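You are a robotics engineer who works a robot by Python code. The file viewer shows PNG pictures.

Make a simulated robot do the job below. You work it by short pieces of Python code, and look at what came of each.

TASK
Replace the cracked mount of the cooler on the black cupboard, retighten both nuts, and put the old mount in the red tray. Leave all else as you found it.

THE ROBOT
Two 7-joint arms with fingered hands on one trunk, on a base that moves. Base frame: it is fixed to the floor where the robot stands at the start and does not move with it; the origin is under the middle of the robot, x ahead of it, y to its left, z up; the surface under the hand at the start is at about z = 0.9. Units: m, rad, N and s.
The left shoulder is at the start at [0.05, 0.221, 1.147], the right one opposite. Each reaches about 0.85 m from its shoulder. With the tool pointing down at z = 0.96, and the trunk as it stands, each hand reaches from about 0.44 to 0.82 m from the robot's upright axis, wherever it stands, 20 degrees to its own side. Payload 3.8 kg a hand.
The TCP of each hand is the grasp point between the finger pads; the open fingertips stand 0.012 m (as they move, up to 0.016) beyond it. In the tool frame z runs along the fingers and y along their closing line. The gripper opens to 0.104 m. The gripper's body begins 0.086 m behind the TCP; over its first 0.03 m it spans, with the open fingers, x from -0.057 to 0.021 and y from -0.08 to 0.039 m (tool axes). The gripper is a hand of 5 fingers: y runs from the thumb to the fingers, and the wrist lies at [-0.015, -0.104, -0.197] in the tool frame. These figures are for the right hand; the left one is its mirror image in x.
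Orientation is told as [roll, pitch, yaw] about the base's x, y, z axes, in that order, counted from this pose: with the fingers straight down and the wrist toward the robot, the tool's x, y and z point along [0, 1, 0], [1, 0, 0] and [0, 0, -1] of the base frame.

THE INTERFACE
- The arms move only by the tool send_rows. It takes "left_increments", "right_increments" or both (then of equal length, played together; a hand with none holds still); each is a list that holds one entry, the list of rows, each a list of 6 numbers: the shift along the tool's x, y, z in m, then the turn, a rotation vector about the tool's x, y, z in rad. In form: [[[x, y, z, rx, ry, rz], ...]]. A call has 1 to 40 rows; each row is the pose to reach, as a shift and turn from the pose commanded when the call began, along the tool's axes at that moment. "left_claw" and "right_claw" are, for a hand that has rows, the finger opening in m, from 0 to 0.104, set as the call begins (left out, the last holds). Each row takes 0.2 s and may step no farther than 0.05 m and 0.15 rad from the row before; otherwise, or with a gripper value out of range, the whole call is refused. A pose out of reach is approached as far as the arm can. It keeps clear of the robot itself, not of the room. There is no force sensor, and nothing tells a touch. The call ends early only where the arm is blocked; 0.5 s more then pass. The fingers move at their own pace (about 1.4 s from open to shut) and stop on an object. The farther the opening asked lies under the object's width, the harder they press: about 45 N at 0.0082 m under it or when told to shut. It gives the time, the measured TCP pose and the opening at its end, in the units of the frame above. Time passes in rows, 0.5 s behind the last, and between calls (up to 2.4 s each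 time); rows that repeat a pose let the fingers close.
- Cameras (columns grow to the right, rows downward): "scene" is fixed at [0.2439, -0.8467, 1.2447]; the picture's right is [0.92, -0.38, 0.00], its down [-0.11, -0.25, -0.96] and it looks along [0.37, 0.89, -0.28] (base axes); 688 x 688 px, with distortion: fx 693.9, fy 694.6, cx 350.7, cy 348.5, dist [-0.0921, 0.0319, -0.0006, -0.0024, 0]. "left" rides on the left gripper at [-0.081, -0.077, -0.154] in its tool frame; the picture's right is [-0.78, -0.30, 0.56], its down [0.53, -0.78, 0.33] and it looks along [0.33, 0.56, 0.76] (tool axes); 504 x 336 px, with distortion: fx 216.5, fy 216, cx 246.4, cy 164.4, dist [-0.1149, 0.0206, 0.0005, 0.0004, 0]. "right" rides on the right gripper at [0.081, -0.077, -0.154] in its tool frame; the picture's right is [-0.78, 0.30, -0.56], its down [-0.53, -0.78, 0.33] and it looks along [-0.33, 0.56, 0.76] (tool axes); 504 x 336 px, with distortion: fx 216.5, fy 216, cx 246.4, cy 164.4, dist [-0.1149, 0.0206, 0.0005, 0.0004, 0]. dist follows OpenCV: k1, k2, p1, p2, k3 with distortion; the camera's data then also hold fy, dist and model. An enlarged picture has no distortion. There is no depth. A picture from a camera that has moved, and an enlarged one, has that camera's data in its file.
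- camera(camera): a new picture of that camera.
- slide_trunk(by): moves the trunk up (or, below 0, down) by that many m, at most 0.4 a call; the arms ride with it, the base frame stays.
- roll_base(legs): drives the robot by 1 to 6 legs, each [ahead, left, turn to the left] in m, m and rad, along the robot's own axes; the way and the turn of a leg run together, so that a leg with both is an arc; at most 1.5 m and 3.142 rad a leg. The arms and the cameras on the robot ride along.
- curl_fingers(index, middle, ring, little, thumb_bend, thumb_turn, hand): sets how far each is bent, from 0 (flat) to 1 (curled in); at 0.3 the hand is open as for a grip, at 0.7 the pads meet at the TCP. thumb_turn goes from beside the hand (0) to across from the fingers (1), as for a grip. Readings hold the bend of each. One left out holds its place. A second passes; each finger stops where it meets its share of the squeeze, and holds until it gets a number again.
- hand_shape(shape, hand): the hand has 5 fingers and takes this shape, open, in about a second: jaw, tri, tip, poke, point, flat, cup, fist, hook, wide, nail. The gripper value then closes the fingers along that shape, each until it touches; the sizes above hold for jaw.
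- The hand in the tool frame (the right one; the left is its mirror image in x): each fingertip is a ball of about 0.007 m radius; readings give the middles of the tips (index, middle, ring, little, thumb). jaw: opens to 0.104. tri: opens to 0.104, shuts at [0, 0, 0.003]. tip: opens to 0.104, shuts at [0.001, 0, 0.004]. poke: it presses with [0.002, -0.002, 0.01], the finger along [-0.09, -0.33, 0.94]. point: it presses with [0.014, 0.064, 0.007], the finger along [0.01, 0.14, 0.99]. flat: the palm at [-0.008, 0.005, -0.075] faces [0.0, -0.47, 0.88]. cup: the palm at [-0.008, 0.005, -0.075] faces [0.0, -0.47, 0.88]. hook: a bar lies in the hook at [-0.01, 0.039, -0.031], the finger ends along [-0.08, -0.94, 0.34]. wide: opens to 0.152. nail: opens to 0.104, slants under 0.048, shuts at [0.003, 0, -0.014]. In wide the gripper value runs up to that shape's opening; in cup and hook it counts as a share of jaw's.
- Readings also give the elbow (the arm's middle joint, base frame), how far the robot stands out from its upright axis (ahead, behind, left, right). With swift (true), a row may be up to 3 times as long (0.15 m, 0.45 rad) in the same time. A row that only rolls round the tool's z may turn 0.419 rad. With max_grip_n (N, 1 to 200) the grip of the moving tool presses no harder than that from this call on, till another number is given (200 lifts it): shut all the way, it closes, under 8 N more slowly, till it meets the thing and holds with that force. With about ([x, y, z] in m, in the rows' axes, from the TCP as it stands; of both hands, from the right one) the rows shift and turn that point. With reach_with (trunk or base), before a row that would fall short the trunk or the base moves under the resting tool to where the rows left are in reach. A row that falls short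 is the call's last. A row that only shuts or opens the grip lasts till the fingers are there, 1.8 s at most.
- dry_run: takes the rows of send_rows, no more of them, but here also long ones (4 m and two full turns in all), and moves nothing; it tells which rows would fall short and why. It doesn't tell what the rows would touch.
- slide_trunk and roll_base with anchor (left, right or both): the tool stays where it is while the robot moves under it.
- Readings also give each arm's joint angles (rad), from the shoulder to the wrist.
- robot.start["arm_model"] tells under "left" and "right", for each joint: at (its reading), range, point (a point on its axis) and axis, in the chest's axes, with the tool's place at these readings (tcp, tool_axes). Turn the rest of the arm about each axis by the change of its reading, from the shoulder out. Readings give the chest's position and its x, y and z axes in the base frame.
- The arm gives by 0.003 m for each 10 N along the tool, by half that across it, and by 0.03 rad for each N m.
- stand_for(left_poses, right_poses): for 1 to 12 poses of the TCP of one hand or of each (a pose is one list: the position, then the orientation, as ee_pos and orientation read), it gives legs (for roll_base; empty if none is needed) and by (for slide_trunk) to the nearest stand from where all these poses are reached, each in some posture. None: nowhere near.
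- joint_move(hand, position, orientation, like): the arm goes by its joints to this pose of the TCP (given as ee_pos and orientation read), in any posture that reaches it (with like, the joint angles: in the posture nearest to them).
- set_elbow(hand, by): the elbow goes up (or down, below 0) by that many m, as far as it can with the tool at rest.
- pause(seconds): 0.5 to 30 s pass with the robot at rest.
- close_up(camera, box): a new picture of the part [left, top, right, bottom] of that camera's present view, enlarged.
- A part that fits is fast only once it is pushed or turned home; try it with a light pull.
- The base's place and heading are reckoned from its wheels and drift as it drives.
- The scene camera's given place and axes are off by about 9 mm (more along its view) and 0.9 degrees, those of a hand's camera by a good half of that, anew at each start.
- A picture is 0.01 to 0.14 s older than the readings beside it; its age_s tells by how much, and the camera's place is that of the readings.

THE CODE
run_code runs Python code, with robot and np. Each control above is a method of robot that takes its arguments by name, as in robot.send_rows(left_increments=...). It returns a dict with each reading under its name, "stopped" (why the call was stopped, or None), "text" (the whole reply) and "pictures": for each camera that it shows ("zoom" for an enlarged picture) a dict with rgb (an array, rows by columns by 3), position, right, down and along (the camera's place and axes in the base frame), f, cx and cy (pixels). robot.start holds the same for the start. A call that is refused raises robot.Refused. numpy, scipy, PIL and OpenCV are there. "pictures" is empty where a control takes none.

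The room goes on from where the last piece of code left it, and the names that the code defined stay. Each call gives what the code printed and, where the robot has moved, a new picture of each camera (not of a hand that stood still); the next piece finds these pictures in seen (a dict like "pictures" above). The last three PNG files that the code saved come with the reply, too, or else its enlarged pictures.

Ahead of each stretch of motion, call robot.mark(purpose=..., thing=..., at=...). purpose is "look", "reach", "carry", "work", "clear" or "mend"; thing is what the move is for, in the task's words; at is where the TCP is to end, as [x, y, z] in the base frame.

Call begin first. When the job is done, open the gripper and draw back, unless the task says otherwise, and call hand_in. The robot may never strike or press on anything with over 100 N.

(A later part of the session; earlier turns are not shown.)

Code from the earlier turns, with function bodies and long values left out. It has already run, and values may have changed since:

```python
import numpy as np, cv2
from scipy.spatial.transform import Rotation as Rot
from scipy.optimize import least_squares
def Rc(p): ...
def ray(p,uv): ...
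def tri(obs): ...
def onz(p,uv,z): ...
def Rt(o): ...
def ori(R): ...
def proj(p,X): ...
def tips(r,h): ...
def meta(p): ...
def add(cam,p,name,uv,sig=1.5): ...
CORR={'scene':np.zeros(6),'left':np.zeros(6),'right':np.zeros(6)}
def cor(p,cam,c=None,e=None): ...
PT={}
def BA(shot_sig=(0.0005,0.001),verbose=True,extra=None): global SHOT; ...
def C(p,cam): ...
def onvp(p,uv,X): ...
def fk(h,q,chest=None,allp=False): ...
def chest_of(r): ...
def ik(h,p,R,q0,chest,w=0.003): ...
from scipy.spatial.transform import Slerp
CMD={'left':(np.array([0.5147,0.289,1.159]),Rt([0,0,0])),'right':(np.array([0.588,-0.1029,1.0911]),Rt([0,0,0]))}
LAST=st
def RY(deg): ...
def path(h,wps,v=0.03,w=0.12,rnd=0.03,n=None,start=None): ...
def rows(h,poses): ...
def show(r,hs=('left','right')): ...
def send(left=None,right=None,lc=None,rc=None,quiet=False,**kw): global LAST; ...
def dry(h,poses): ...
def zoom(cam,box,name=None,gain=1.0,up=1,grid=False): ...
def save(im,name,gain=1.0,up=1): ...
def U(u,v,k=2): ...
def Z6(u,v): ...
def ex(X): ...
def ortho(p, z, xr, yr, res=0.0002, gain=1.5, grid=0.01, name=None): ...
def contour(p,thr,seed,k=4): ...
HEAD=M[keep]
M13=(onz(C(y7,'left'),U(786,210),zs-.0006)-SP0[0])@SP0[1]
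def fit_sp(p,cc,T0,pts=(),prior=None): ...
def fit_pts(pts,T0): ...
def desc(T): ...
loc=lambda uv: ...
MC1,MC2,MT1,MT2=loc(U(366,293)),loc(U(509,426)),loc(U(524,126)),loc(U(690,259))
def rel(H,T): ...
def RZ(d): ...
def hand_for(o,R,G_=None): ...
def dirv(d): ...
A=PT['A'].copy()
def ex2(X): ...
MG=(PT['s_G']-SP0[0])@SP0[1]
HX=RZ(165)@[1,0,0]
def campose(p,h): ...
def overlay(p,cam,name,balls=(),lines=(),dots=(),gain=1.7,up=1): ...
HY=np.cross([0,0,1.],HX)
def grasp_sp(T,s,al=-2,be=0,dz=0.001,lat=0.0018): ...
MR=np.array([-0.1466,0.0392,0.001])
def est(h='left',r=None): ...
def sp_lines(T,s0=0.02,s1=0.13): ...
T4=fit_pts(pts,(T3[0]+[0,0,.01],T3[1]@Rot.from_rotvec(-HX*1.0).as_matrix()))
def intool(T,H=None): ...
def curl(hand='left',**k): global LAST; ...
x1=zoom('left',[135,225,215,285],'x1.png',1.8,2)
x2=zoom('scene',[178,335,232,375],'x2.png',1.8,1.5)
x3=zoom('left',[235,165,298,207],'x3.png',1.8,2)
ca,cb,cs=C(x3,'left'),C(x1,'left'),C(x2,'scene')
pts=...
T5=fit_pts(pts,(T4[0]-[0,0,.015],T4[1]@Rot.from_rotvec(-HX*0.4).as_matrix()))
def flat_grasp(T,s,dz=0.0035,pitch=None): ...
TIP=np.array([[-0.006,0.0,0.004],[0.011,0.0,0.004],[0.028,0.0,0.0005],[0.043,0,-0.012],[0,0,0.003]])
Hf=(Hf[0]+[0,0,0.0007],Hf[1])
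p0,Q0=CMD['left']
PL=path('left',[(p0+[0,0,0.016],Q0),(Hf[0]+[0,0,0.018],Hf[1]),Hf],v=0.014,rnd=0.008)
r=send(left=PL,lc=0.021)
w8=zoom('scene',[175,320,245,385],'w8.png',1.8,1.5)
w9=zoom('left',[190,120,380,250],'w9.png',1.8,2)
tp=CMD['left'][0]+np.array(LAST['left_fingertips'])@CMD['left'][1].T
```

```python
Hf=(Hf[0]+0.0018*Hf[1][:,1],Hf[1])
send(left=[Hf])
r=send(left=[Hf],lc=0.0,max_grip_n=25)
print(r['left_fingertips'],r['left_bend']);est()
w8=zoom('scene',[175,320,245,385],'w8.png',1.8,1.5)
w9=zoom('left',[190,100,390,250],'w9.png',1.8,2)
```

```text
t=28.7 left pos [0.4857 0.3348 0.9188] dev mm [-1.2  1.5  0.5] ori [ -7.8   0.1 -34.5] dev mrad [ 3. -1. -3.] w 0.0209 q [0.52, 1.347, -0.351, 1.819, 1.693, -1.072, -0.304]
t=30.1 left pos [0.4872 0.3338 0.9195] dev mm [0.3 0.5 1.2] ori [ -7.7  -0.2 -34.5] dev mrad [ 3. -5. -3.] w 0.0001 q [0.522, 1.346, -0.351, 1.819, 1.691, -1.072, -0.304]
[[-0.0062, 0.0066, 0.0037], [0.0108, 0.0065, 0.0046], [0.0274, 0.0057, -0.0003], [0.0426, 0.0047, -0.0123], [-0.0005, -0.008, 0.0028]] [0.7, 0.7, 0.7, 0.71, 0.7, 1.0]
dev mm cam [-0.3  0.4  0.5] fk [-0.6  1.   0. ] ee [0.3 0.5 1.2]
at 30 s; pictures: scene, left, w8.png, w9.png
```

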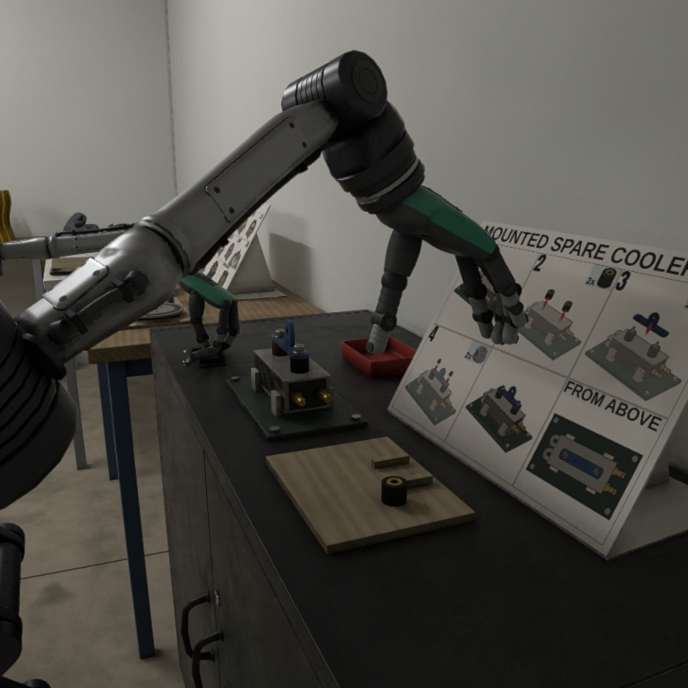

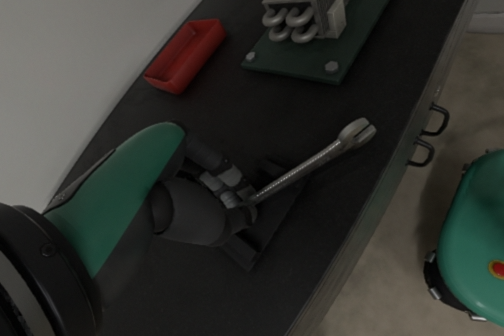

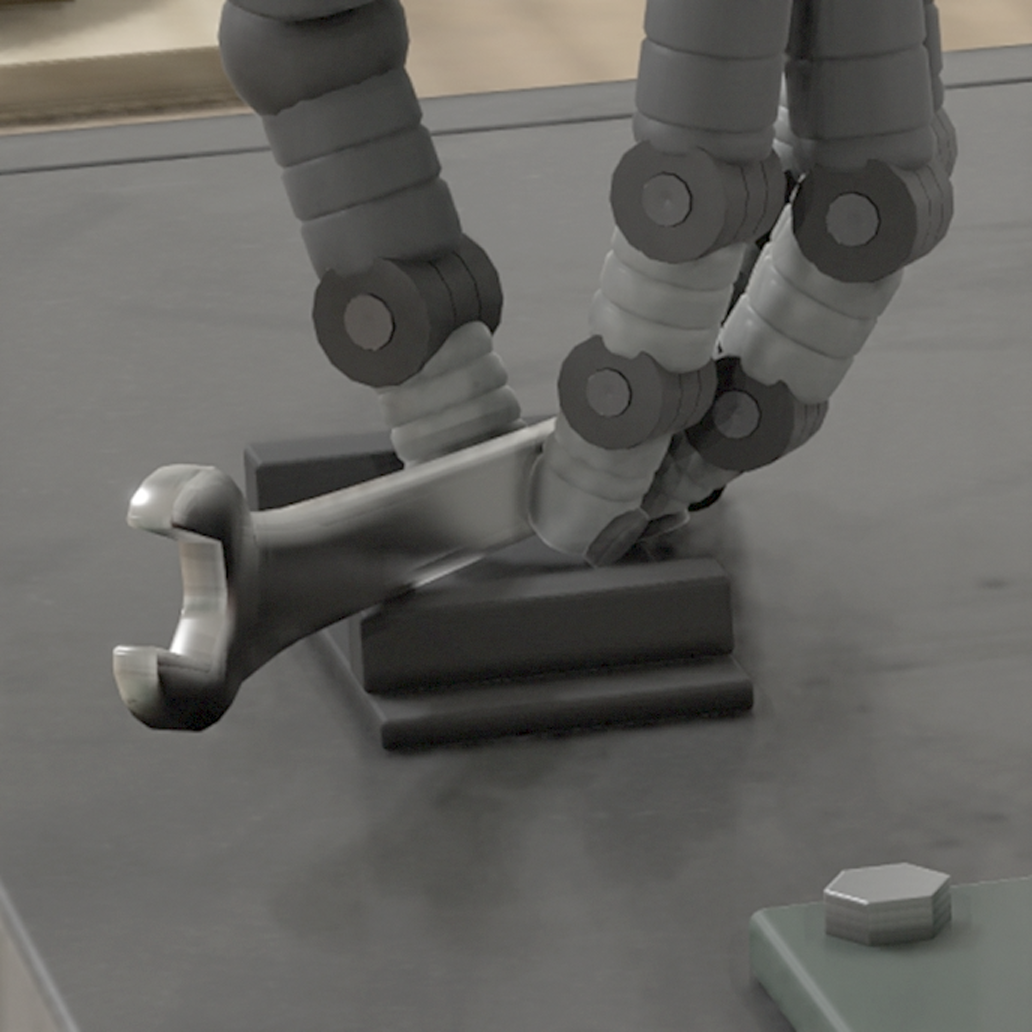

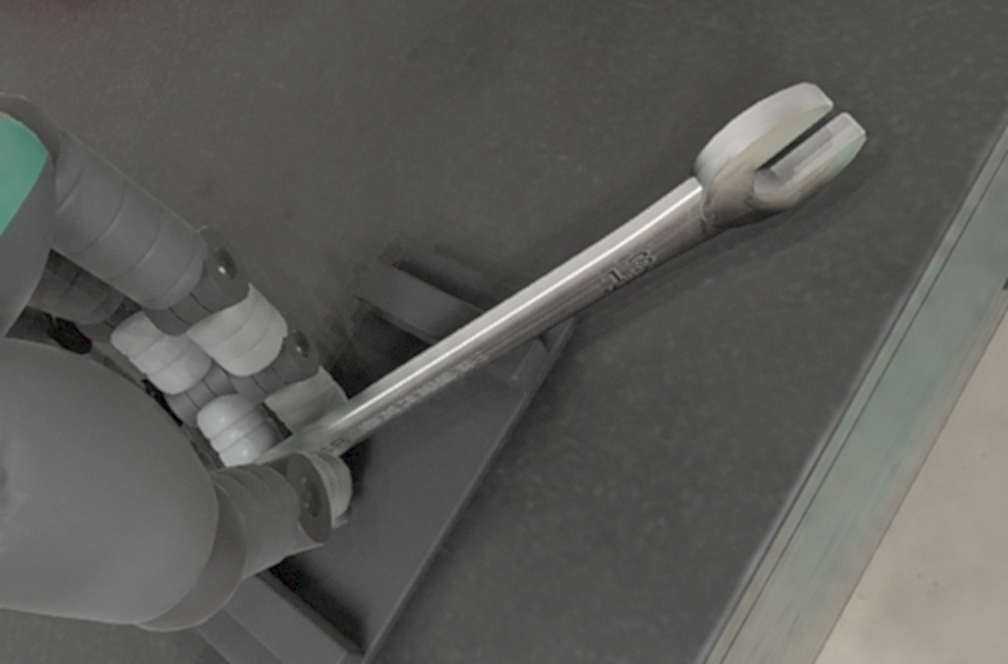

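```python
robot.mark(purpose='carry',thing='spanner',at=(Hf[0]+[0,0,0.03]).tolist())
r=send(left=path('left',[(Hf[0]+[0,0,0.03],Hf[1])],v=0.01))
print(r['left_fingertips'],r['left_bend'])
w8=zoom('scene',[175,305,245,370],'w8.png',1.8,1.5)
w9b=zoom('left',[190,100,390,250],'w9.png',1.8,2)
```

```text
t=31.4 left pos [0.4874 0.3356 0.9486] dev mm [0.5 2.3 0.3] ori [ -7.7  -0.2 -34.4] dev mrad [ 3. -5. -1.] w 0.0001 q [0.583, 1.344, -0.332, 1.822, 1.7, -1.145, -0.272]
[[-0.0037, 0.0091, 0.0046], [0.011, 0.0049, 0.0033], [0.0276, 0.0021, -0.0011], [0.0424, 0.0036, -0.0123], [-0.0027, -0.005, 0.0029]] [0.68, 0.71, 0.72, 0.71, 0.71, 1.0]
at 31 s; pictures: scene, left, w8.png, w9.png
```

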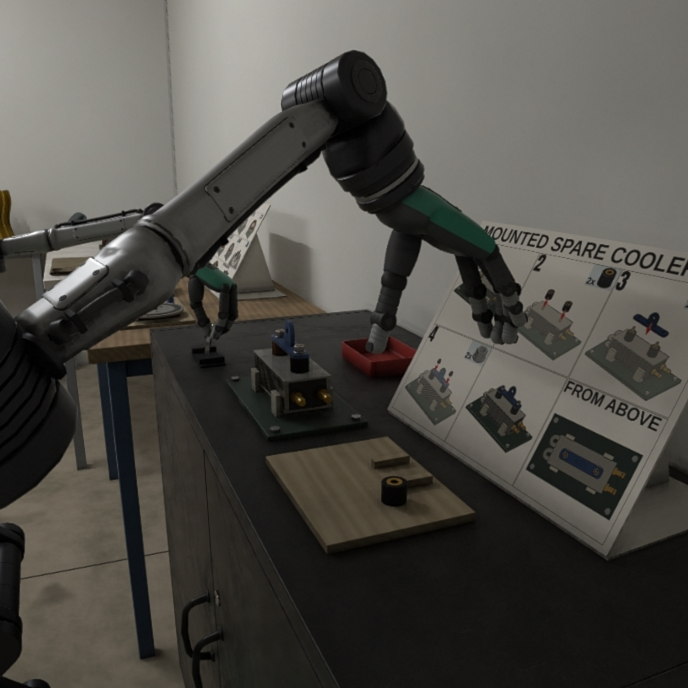

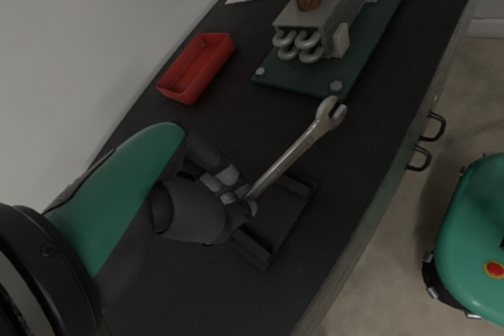

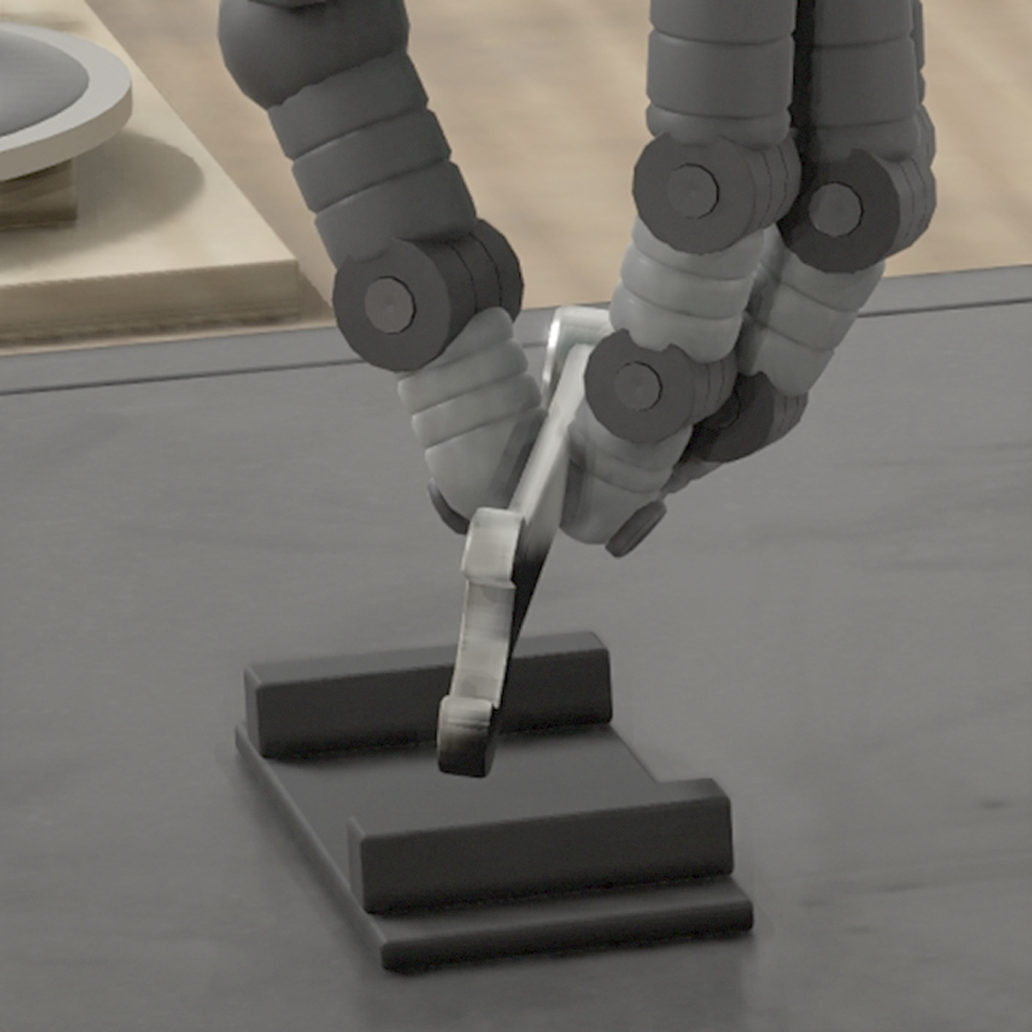

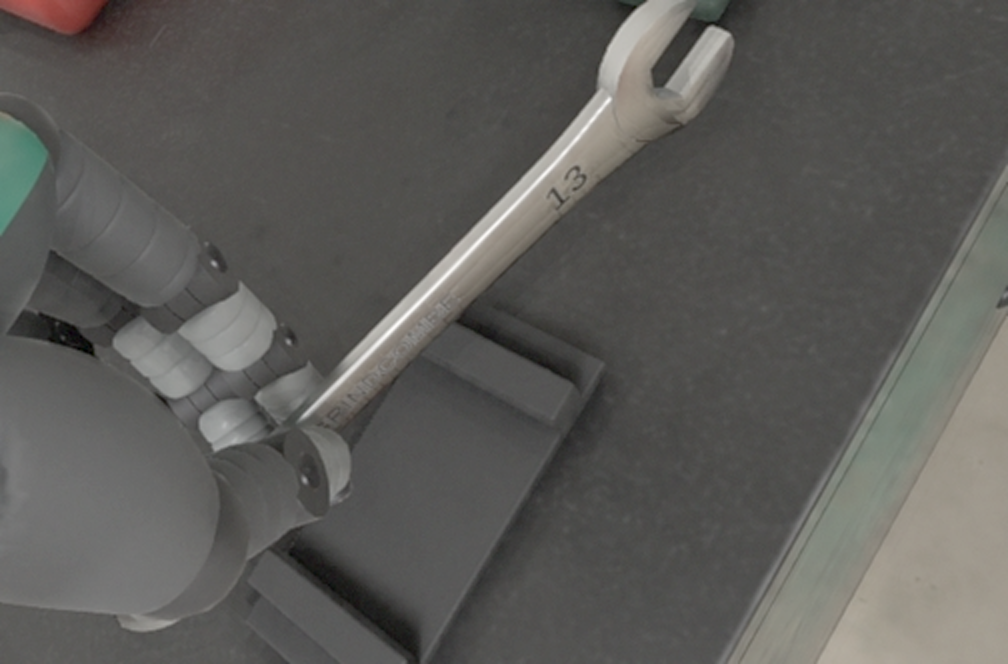

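```python
x3=zoom('left',[300,85,363,140],'x3.png',1.8,2)
x2=zoom('scene',[192,322,228,358],'x2.png',1.8,1.5)
```

```text
at 31 s; pictures: x3.png, x2.png
```

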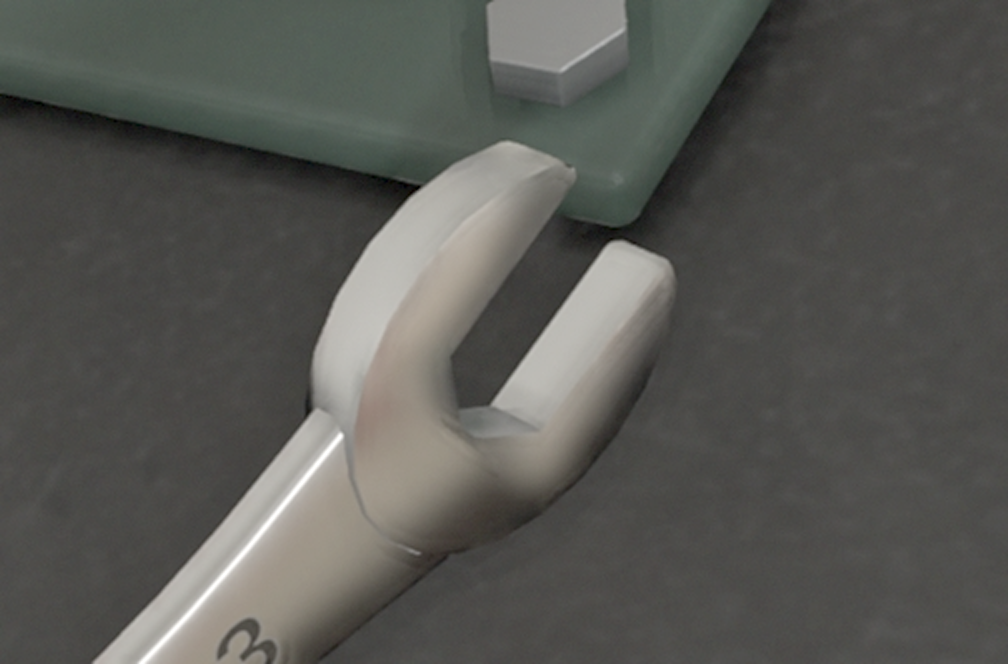

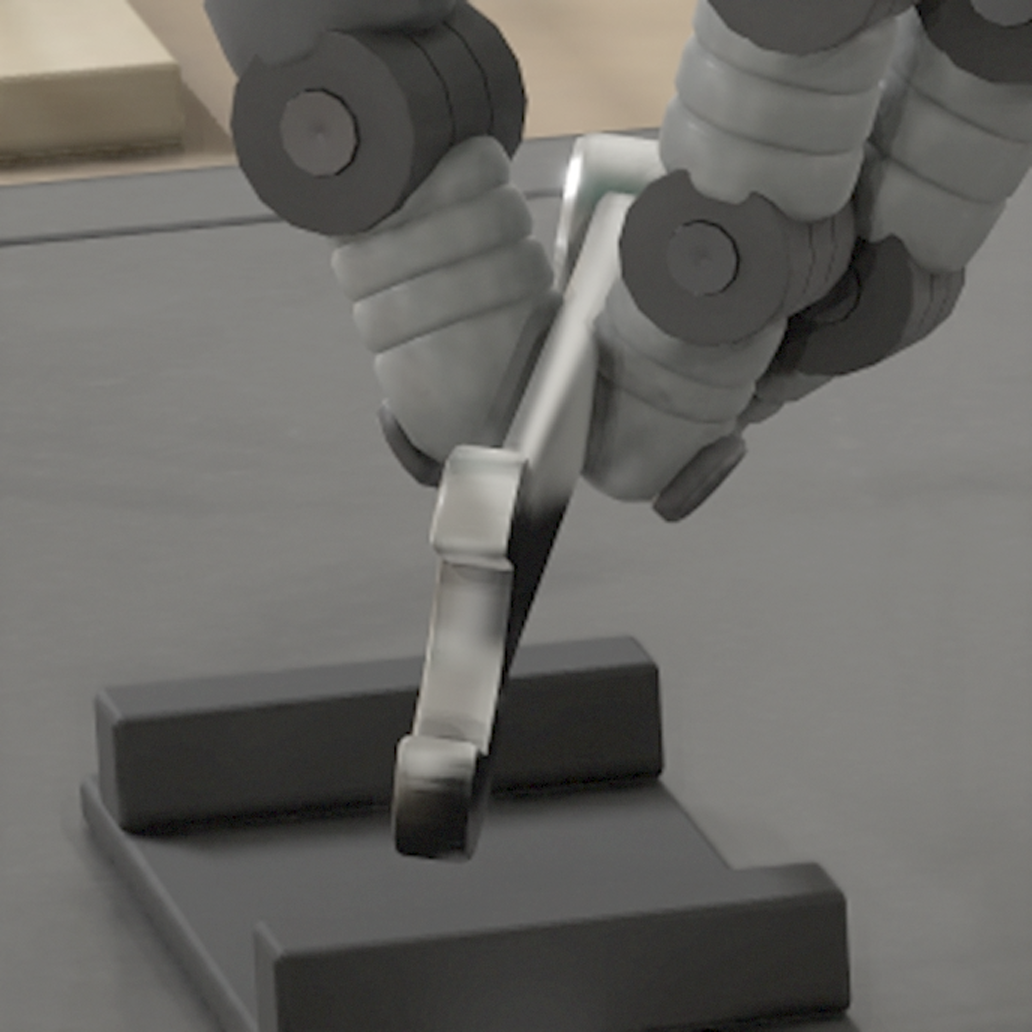

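```python
ca,cs,cb=C(x3,'left'),C(x2,'scene'),C(w9b,'left')
pts=[(ca,MC1,U(451,356),1.5),(ca,MC2,U(540,432),1.5),(ca,MT1,U(574,178),2),(ca,MT2,U(668,266),2),(cb,M13,U(568,188),1),(cs,MT1,U(432,546,1.5),3),(cs,MT2,U(401,740,1.5),3),(cs,MR+0.0105*(-HY),U(580,138,1.5),4)]
T6=fit_pts(pts,(np.array([0.455,0.235,0.955]),RZ(17)@T5[1]));print(desc(T6),[np.round(proj(p,T6[0]+T6[1]@m)[0]-u,1) for p,m,u,s in pts])
Hm=(CMD['left'][0]+[0,0.001,0.0004],CMD['left'][1])
intool(T6,Hm)
G=rel(Hm,T6)
ch=chest_of(LAST)
def qpath(h,poses,q0=None,chest=None):
    q=np.array(q0 if q0 is not None else LAST[h+'_joint angles']);out=[]
    for p,R in poses:
        q,e=ik(h,p,R,q,chest or ch);out.append(np.r_[q,e*1000])
    return np.array(out)
ZS=0.9992
for m in (-1.4,):
    Hpre=hand_for(np.r_[A[:2],1.004]-0.035*dirv(m),RZ(m));print(Hpre[0],np.degrees(ori(Hpre[1])),'z_t',Hpre[1][:,2],'angle',np.degrees(Rot.from_matrix(Hpre[1]@CMD['left'][1].T).magnitude()))
    PL=path('left',[Hpre],w=0.14)
    print(np.round(qpath('left',PL),2))
    dry('left',PL)
```

```text
centre [0.4555 0.2309 0.9528] roll 79.3 pitch -18.5 mouth -103.5 [array([1.7, 2.2]), array([1.2, 0.1]), array([0.8, 0.9]), array([-0.7, -0.6]), array([ 0.7, -0.1]), array([ 4.3, -3.9]), array([ 5.4, -1.9]), array([ 2.4, -1.7])]
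normal in tool [-0.3153 -0.9395 -0.134 ] tail dir [ 0.9488 -0.3087 -0.0675]
0.02 world [0.4632 0.2493 0.9493] tool [-0.0828  0.0283  0.011 ]
0.037 world [0.468  0.2656 0.9482] tool [-0.0667  0.0231  0.0099]
0.054 world [0.4727 0.2819 0.9471] tool [-0.0506  0.0178  0.0087]
0.07 world [0.4772 0.2972 0.9461] tool [-0.0354  0.0129  0.0076]
0.1 world [0.4856 0.3259 0.9441] tool [-0.0069  0.0036  0.0056]
0.152 world [0.5001 0.3757 0.9407] tool [ 0.0424 -0.0124  0.0021]
[0.4051 0.1376 1.0034] [-66.9762  69.9685   9.2686] z_t [-0.2144 -0.9675 -0.134 ] angle 112.24819796279812
[[ 0.61  1.32 -0.35  1.82  1.68 -1.18 -0.2   0.01]
 [ 0.66  1.3  -0.37  1.83  1.67 -1.24 -0.07  0.01]
 [ 0.7   1.27 -0.39  1.83  1.66 -1.3   0.08  0.01]
 [ 0.73  1.24 -0.41  1.83  1.66 -1.34  0.23  0.01]
 [ 0.76  1.22 -0.43  1.83  1.68 -1.38  0.37  0.01]
 [ 0.77  1.2  -0.44  1.84  1.69 -1.41  0.51  0.01]
 [ 0.78  1.19 -0.45  1.84  1.72 -1.44  0.65  0.01]
 [ 0.78  1.19 -0.46  1.85  1.75 -1.45  0.78  0.01]
 [ 0.78  1.18 -0.47  1.87  1.78 -1.45  0.92  0.01]
 [ 0.77  1.19 -0.47  1.89  1.82 -1.44  1.06  0.01]
 [ 0.75  1.19 -0.47  1.92  1.86 -1.42  1.19  0.01]
 [ 0.73  1.2  -0.47  1.95  1.9  -1.39  1.32  0.01]
 [ 0.7   1.22 -0.47  1.99  1.94 -1.35  1.46  0.01]
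 [ 0.68  1.24 -0.47  2.03  1.98 -1.3   1.59  0.01]
 [ 0.65  1.26 -0.47  2.06  2.01 -1.25  1.7   0.01]
 [ 0.64  1.27 -0.47  2.08  2.02 -1.22  1.75  0.  ]]
every row is in reach
left fingertips at the last pose, as now bent (base frame): [[0.41, 0.134, 0.996], [0.395, 0.139, 0.995], [0.38, 0.146, 0.994], [0.369, 0.161, 0.99], [0.404, 0.136, 1.009]]
at 31 s; pictures: scene
```

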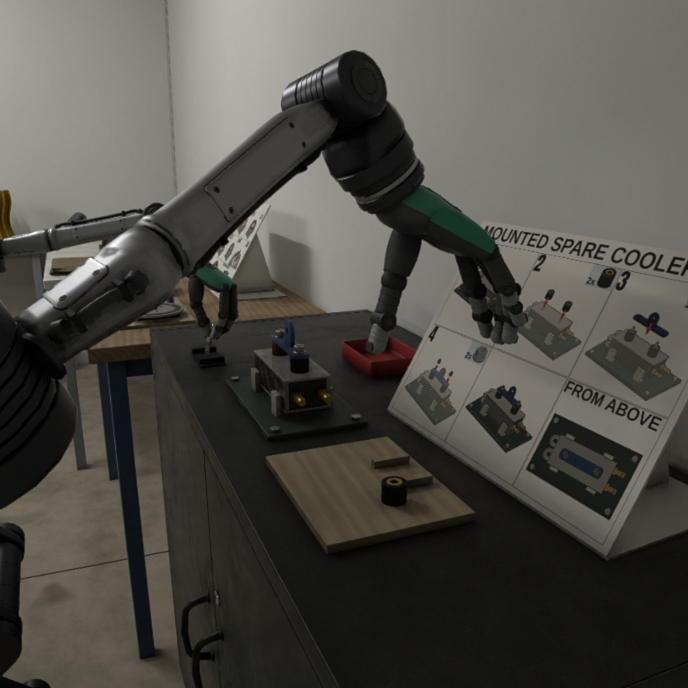

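```python
def comp(H,g): return H[0]+H[1]@g[0],H[1]@g[1]
p0,Q0=CMD['left'];sl=Slerp([0,1],Rot.from_matrix([Q0,Hpre[1]]))
PL=path('left',[(p0*0.65+Hpre[0]*0.35+[0,0,0.055],sl(0.35).as_matrix()),(p0*0.2+Hpre[0]*0.8+[0,0,0.028],sl(0.85).as_matrix()),Hpre],w=0.11,v=0.025,rnd=0.05)
for H in PL: print(H[0],comp(H,G)[0])
robot.mark(purpose='carry',thing='spanner to the left nut',at=Hpre[0].tolist())
r=send(left=PL)
print(r['left_fingertips'],r['left_bend']);est()
def box_at(cam,X,w,h=None):
    p=robot.camera(camera=cam)['pictures'][cam];u=proj(C(p,cam),X)[0];h=h or w
    H_,W_=p['rgb'].shape[:2]
    x0=int(np.clip(u[0]-w/2,0,W_-w));y0=int(np.clip(u[1]-h/2,0,H_-h));return [x0,y0,x0+w,y0+h]
def look(cam,X,w,name=None,gain=1.6,h=None):
    return zoom(cam,box_at(cam,X,w,h or (w if cam=='scene' else int(w*2/3))),name,gain,1.5 if cam=='scene' else 2)
a1=look('scene',A+[-0.06,0.01,0],130,'a1.png');a2=look('left',A+[-0.02,0,0],110,'a2.png')
```

```text
[0.485  0.3289 0.9531] [0.4567 0.2248 0.9597]
[0.4814 0.3201 0.9626] [0.4594 0.2148 0.974 ]
[0.4769 0.3095 0.9741] [0.4631 0.2035 0.9906]
[0.4725 0.2989 0.9856] [0.4672 0.193  1.0066]
[0.4681 0.2883 0.9971] [0.4716 0.1832 1.022 ]
[0.4637 0.2779 1.0075] [0.4762 0.1742 1.0357]
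[0.4594 0.2676 1.0152] [0.481  0.1662 1.0458]
[0.4553 0.2577 1.02  ] [0.4858 0.1591 1.0524]
[0.4512 0.2479 1.022 ] [0.4907 0.153  1.0554]
[0.4472 0.2384 1.0219] [0.4954 0.1476 1.0555]
[0.4432 0.2289 1.0217] [0.4998 0.1428 1.0546]
[0.4392 0.2194 1.0214] [0.5038 0.1386 1.053 ]
[0.4353 0.2098 1.0212] [0.5073 0.1347 1.0506]
[0.4313 0.2003 1.021 ] [0.5102 0.1313 1.0474]
[0.4273 0.1908 1.0207] [0.5125 0.1282 1.0436]
[0.423  0.1806 1.0196] [0.5137 0.1247 1.0381]
[0.4181 0.1688 1.0164] [0.5134 0.1197 1.03  ]
[0.4124 0.1553 1.011 ] [0.5117 0.1131 1.0192]
[0.4075 0.1435 1.0059] [0.5093 0.1072 1.0091]
[0.4051 0.1376 1.0034] [0.5079 0.1042 1.004 ]
t=35.9 left pos [0.4051 0.1382 1.0062] dev mm [0.  0.6 2.8] ori [-67.7  70.1   8.9] dev mrad [-5.  2.  5.] w 0.0001 q [0.644, 1.283, -0.473, 2.089, 2.039, -1.211, 1.747]
[[-0.0062, 0.0084, 0.0041], [0.0098, 0.0045, 0.0036], [0.0276, 0.0021, -0.0011], [0.0424, 0.0036, -0.0123], [0.0, -0.0056, 0.002]] [0.69, 0.71, 0.72, 0.71, 0.71, 1.0]
dev mm cam [-0.2 -1.   2.1] fk [-1.2  0.5  1.4] ee [0.  0.6 2.8]
at 36 s; pictures: scene, left, a1.png, a2.png
```

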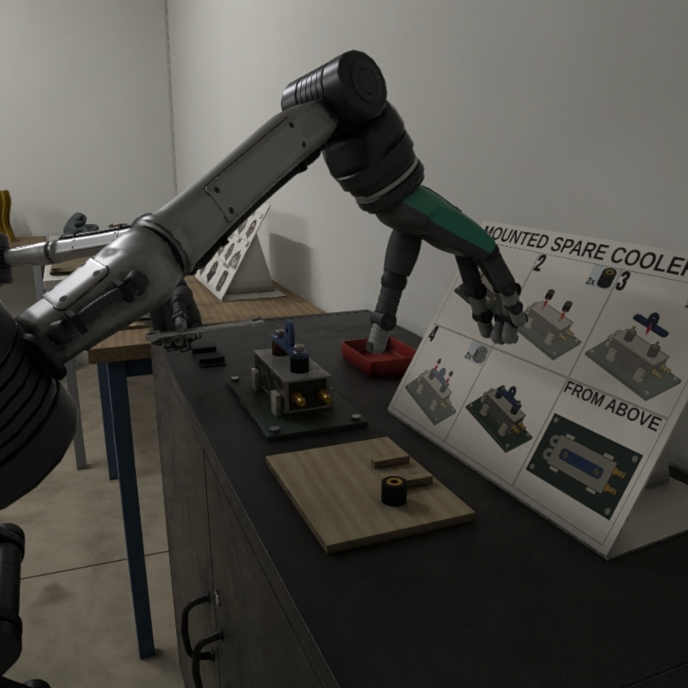

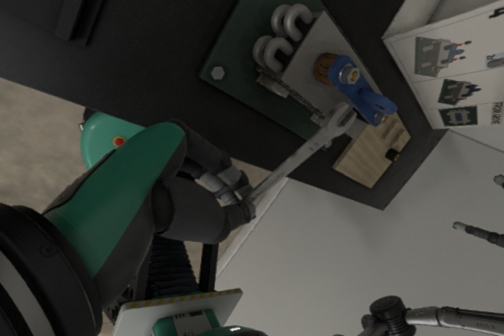

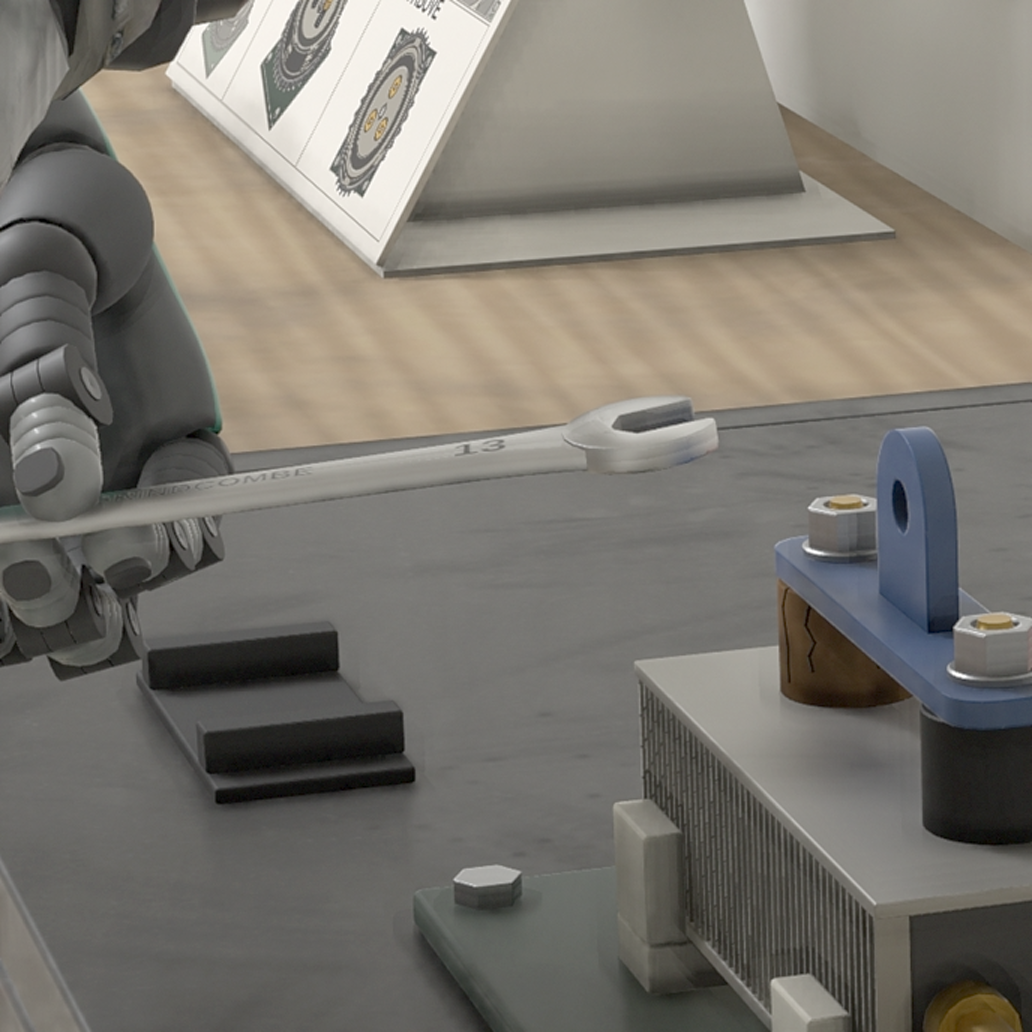

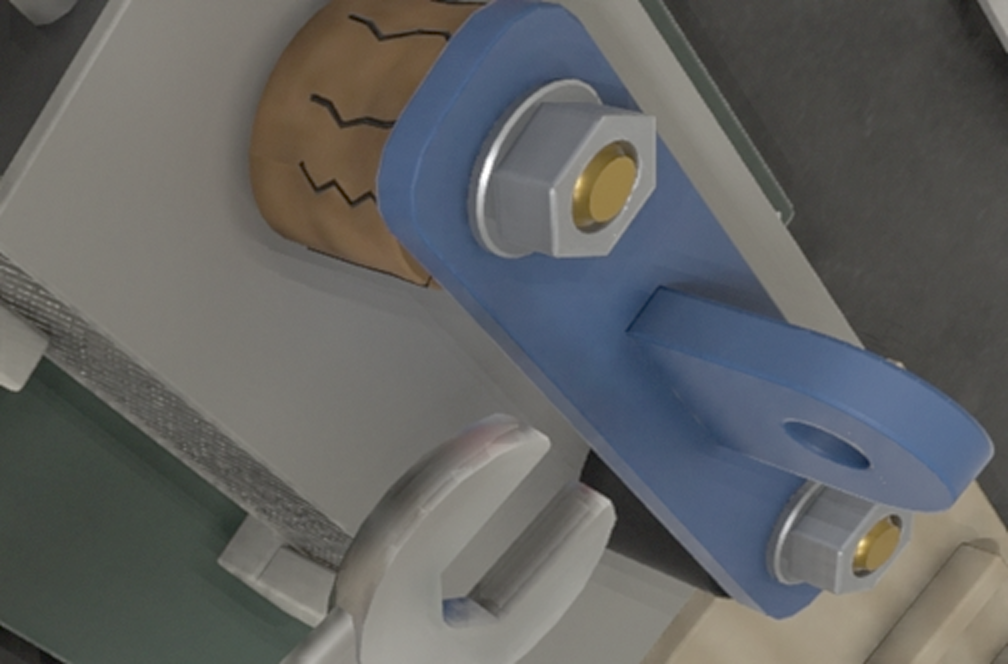

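```python
a3=zoom('left',[312,90,375,142],'a3.png',1.6,2)
a4=zoom('scene',[232,305,292,365],'a4.png',1.6,1.5)
a5=zoom('left',[190,95,380,235],'a5.png',1.6,2)
```

```text
at 36 s; pictures: a3.png, a4.png, a5.png
```

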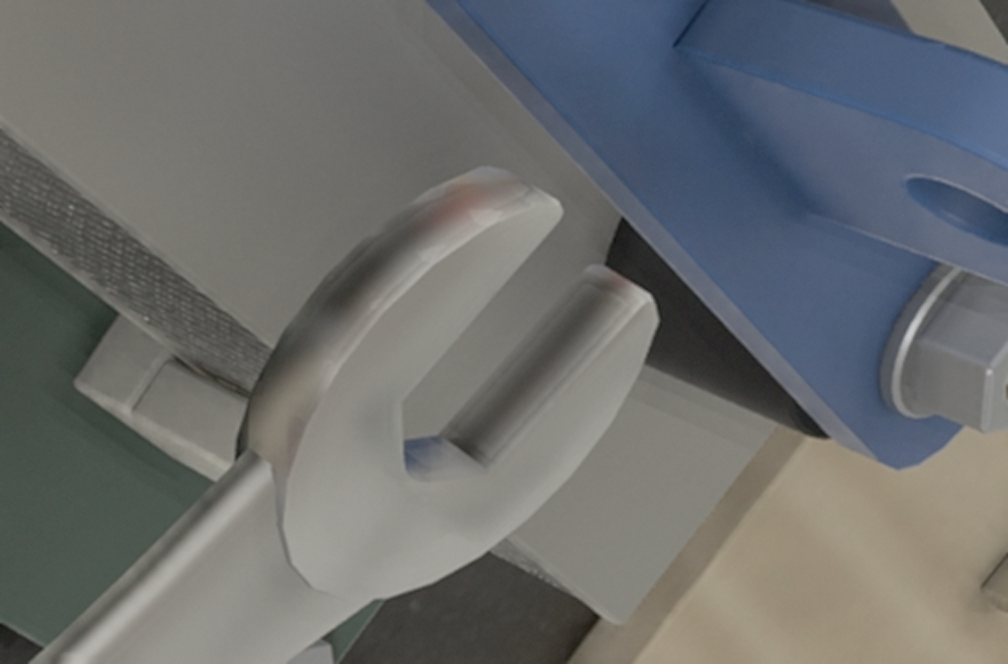

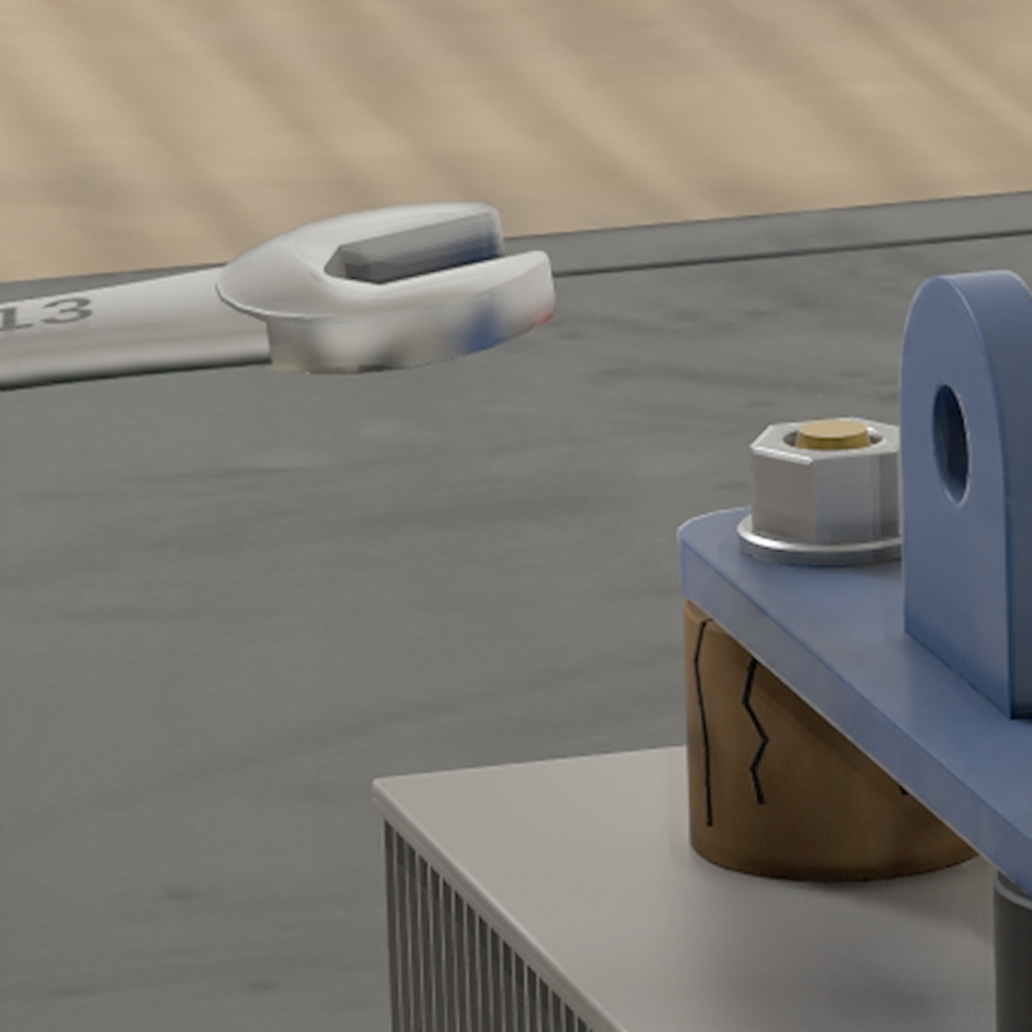

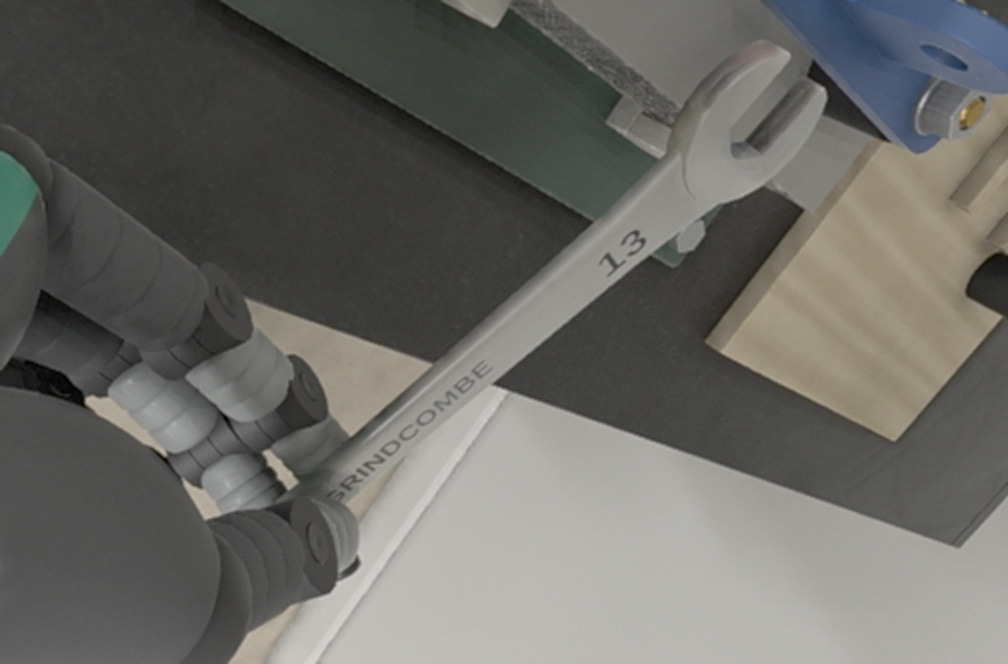

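```python
def shot(obs,cam='left',sig=(0.0012,0.003)):
    """pose correction of one hand-camera shot from static points [(pic,X,uv,sigma)]"""
    f=lambda e:np.concatenate([(proj(cor(p,cam,e=e),X)[0]-uv)/s for p,X,uv,s in obs]+[e[:3]/sig[0],e[3:]/sig[1]])
    s=least_squares(f,np.zeros(6),x_scale=.001);print('shot corr',s.x*1000,'res',np.round(s.fun[:-6],1));return s.x
add('left',a2,'A',U(613,189),1);add('left',a2,'B',U(882,549),1);add('left',a5,'bnl',U(725,353),1);add('left',a5,'bnr',U(896,440),1);add('left',a5,'nr',U(691,236),1)
add('scene',a4,'A',U(833,429,1.5),1.5)
BA(extra=ex2,verbose=False);print(CORR,PT['A'],PT['B']);A=PT['A'].copy();B=PT['B'].copy()
e=SHOT[('left',tuple(a2['position']))];print(e*1000)
L=lambda p:cor(p,'left',e=e)
pts=[(L(a3),MC1,U(401,402),1.5),(L(a3),MC2,U(486,467),1.5),(L(a3),MT1,U(561,212),2),(L(a3),MT2,U(648,292),2),(L(a5),M13,U(623,252),.7),(L(a5),MG,U(337,494),1.5),
 (C(a4,'scene'),MC1,U(340,245,1.5),2),(C(a4,'scene'),MC2,U(378,284,1.5),2),(C(a4,'scene'),MT1,U(497,213,1.5),2),(C(a4,'scene'),MT2,U(545,252,1.5),2),(C(a1,'scene'),M13,U(481,447,1.5),1),(C(a1,'scene'),MG,U(100,498,1.5),3)]
T7=fit_pts(pts,comp(CMD['left'],G));print(desc(T7),[np.round(proj(p,T7[0]+T7[1]@m)[0]-u,1) for p,m,u,s in pts])
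intool(T7)
def hexang(c,uvs,z,k=2):
    P=np.array([onz(c,U(*uv,k),z) for uv in uvs]);m=P.mean(0);a=np.arctan2(*(P-m)[:,[1,0]].T);print(m,np.linalg.norm(P-m,axis=1));return np.degrees(np.angle(np.exp(6j*a).mean()))/6
print('nut A',hexang(L(a2),[(602,111),(655,117),(656,185),(608,255),(556,254),(552,186)],1.000))
```

```text
{'scene': array([ 0.0015, -0.0113, -0.0178,  0.0001,  0.0163,  0.0027]), 'left': array([ 0.0016,  0.0009,  0.0006, -0.0032,  0.0016, -0.0042]), 'right': array([ 0.006 , -0.0023,  0.0032, -0.0014,  0.009 , -0.0081])} [0.5425 0.1028 1.0016] [0.5406 0.0129 1.0015]
[ 0.1739  0.1331 -0.2926  0.2355 -0.0758  0.5874]
centre [0.5065 0.1077 1.0196] roll 2.6 pitch -6.8 mouth -0.5 [array([-0.1, -0.7]), array([0.9, 1.5]), array([-0.6, -1.5]), array([0., 1.]), array([-0.7,  0.1]), array([-2.4,  3.7]), array([ 1. , -0.4]), array([3.9, 0.8]), array([-0.5, -2.1]), array([-0. ,  0.2]), array([0.1, 0.9]), array([-2.7,  1.3])]
normal in tool [-0.2155 -0.9744 -0.0641] tail dir [ 0.9762 -0.2133 -0.0384]
0.02 world [0.4872 0.1114 1.0148] tool [-0.0853  0.0155  0.0063]
0.037 world [0.4709 0.1159 1.0131] tool [-0.0687  0.0119  0.0056]
0.054 world [0.4546 0.1204 1.0113] tool [-0.0521  0.0083  0.005 ]
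0.07 world [0.4392 0.1247 1.0097] tool [-0.0365  0.0049  0.0043]
0.1 world [0.4105 0.1327 1.0066] tool [-0.0072 -0.0015  0.0032]
0.152 world [0.3606 0.1465 1.0013] tool [ 0.0435 -0.0126  0.0012]
[0.543  0.1021 1.    ] [0.0079 0.0074 0.0077 0.0079 0.0074 0.0077]
nut A -1.1653364156281218
at 36 s; pictures: none, as the robot has not moved
```

```python
G=rel(CMD['left'],T7);mA=-1.2
H=hand_for(np.r_[A[:2],1.001]-0.021*dirv(mA),RZ(mA))
robot.mark(purpose='carry',thing='spanner to the left nut',at=H[0].tolist())
r=send(left=path('left',[H],v=0.008,w=0.05))
print(r['left_fingertips']);est()
def pics(X,sw=60,lw=75):
    global s1,l1
    s1=look('scene',X,sw);l1=look('left',X,lw)
    Tp=comp(CMD['left'],G)
    save(s1['rgb'],'s1.png',1.6,1.5);save(l1['rgb'],'l1.png',1.6,2)
    print('predicted scene',[np.round((proj(C(s1,'scene'),Tp[0]+Tp[1]@m)[0]+.5)*1.5-.5).tolist() for m in(MC1,MC2,MT1,MT2,M13)])
    print('predicted left',[np.round((proj(C(l1,'left'),Tp[0]+Tp[1]@m)[0]+.5)*2-.5).tolist() for m in(MC1,MC2,MT1,MT2,M13)])
pics(A+[-0.025,0,-0.002],sw=64,lw=100)
```

```text
t=37.5 left pos [0.4182 0.1356 0.9964] dev mm [-1.1  1.3  0.8] ori [-72.9  76.7   2.9] dev mrad [ 2. -5.  4.] w 0.0001 q [0.709, 1.161, -0.531, 1.965, 2.04, -1.323, 1.775]
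[[-0.0044, 0.0072, 0.0045], [0.0109, 0.0066, 0.0038], [0.0268, 0.0032, -0.0012], [0.0424, 0.0036, -0.0123], [0.001, -0.0062, 0.0033]]
dev mm cam [ 0.4  1.  -0.3] fk [-1.   1.2 -0.4] ee [-1.1  1.3  0.8]
predicted scene [[499.0, 498.0], [538.0, 532.0], [645.0, 482.0], [690.0, 518.0], [215.0, 533.0]]
predicted left [[459.0, 331.0], [526.0, 385.0], [582.0, 182.0], [650.0, 248.0], [237.0, 585.0]]
at 37 s; pictures: scene, left, s1.png, l1.png
```

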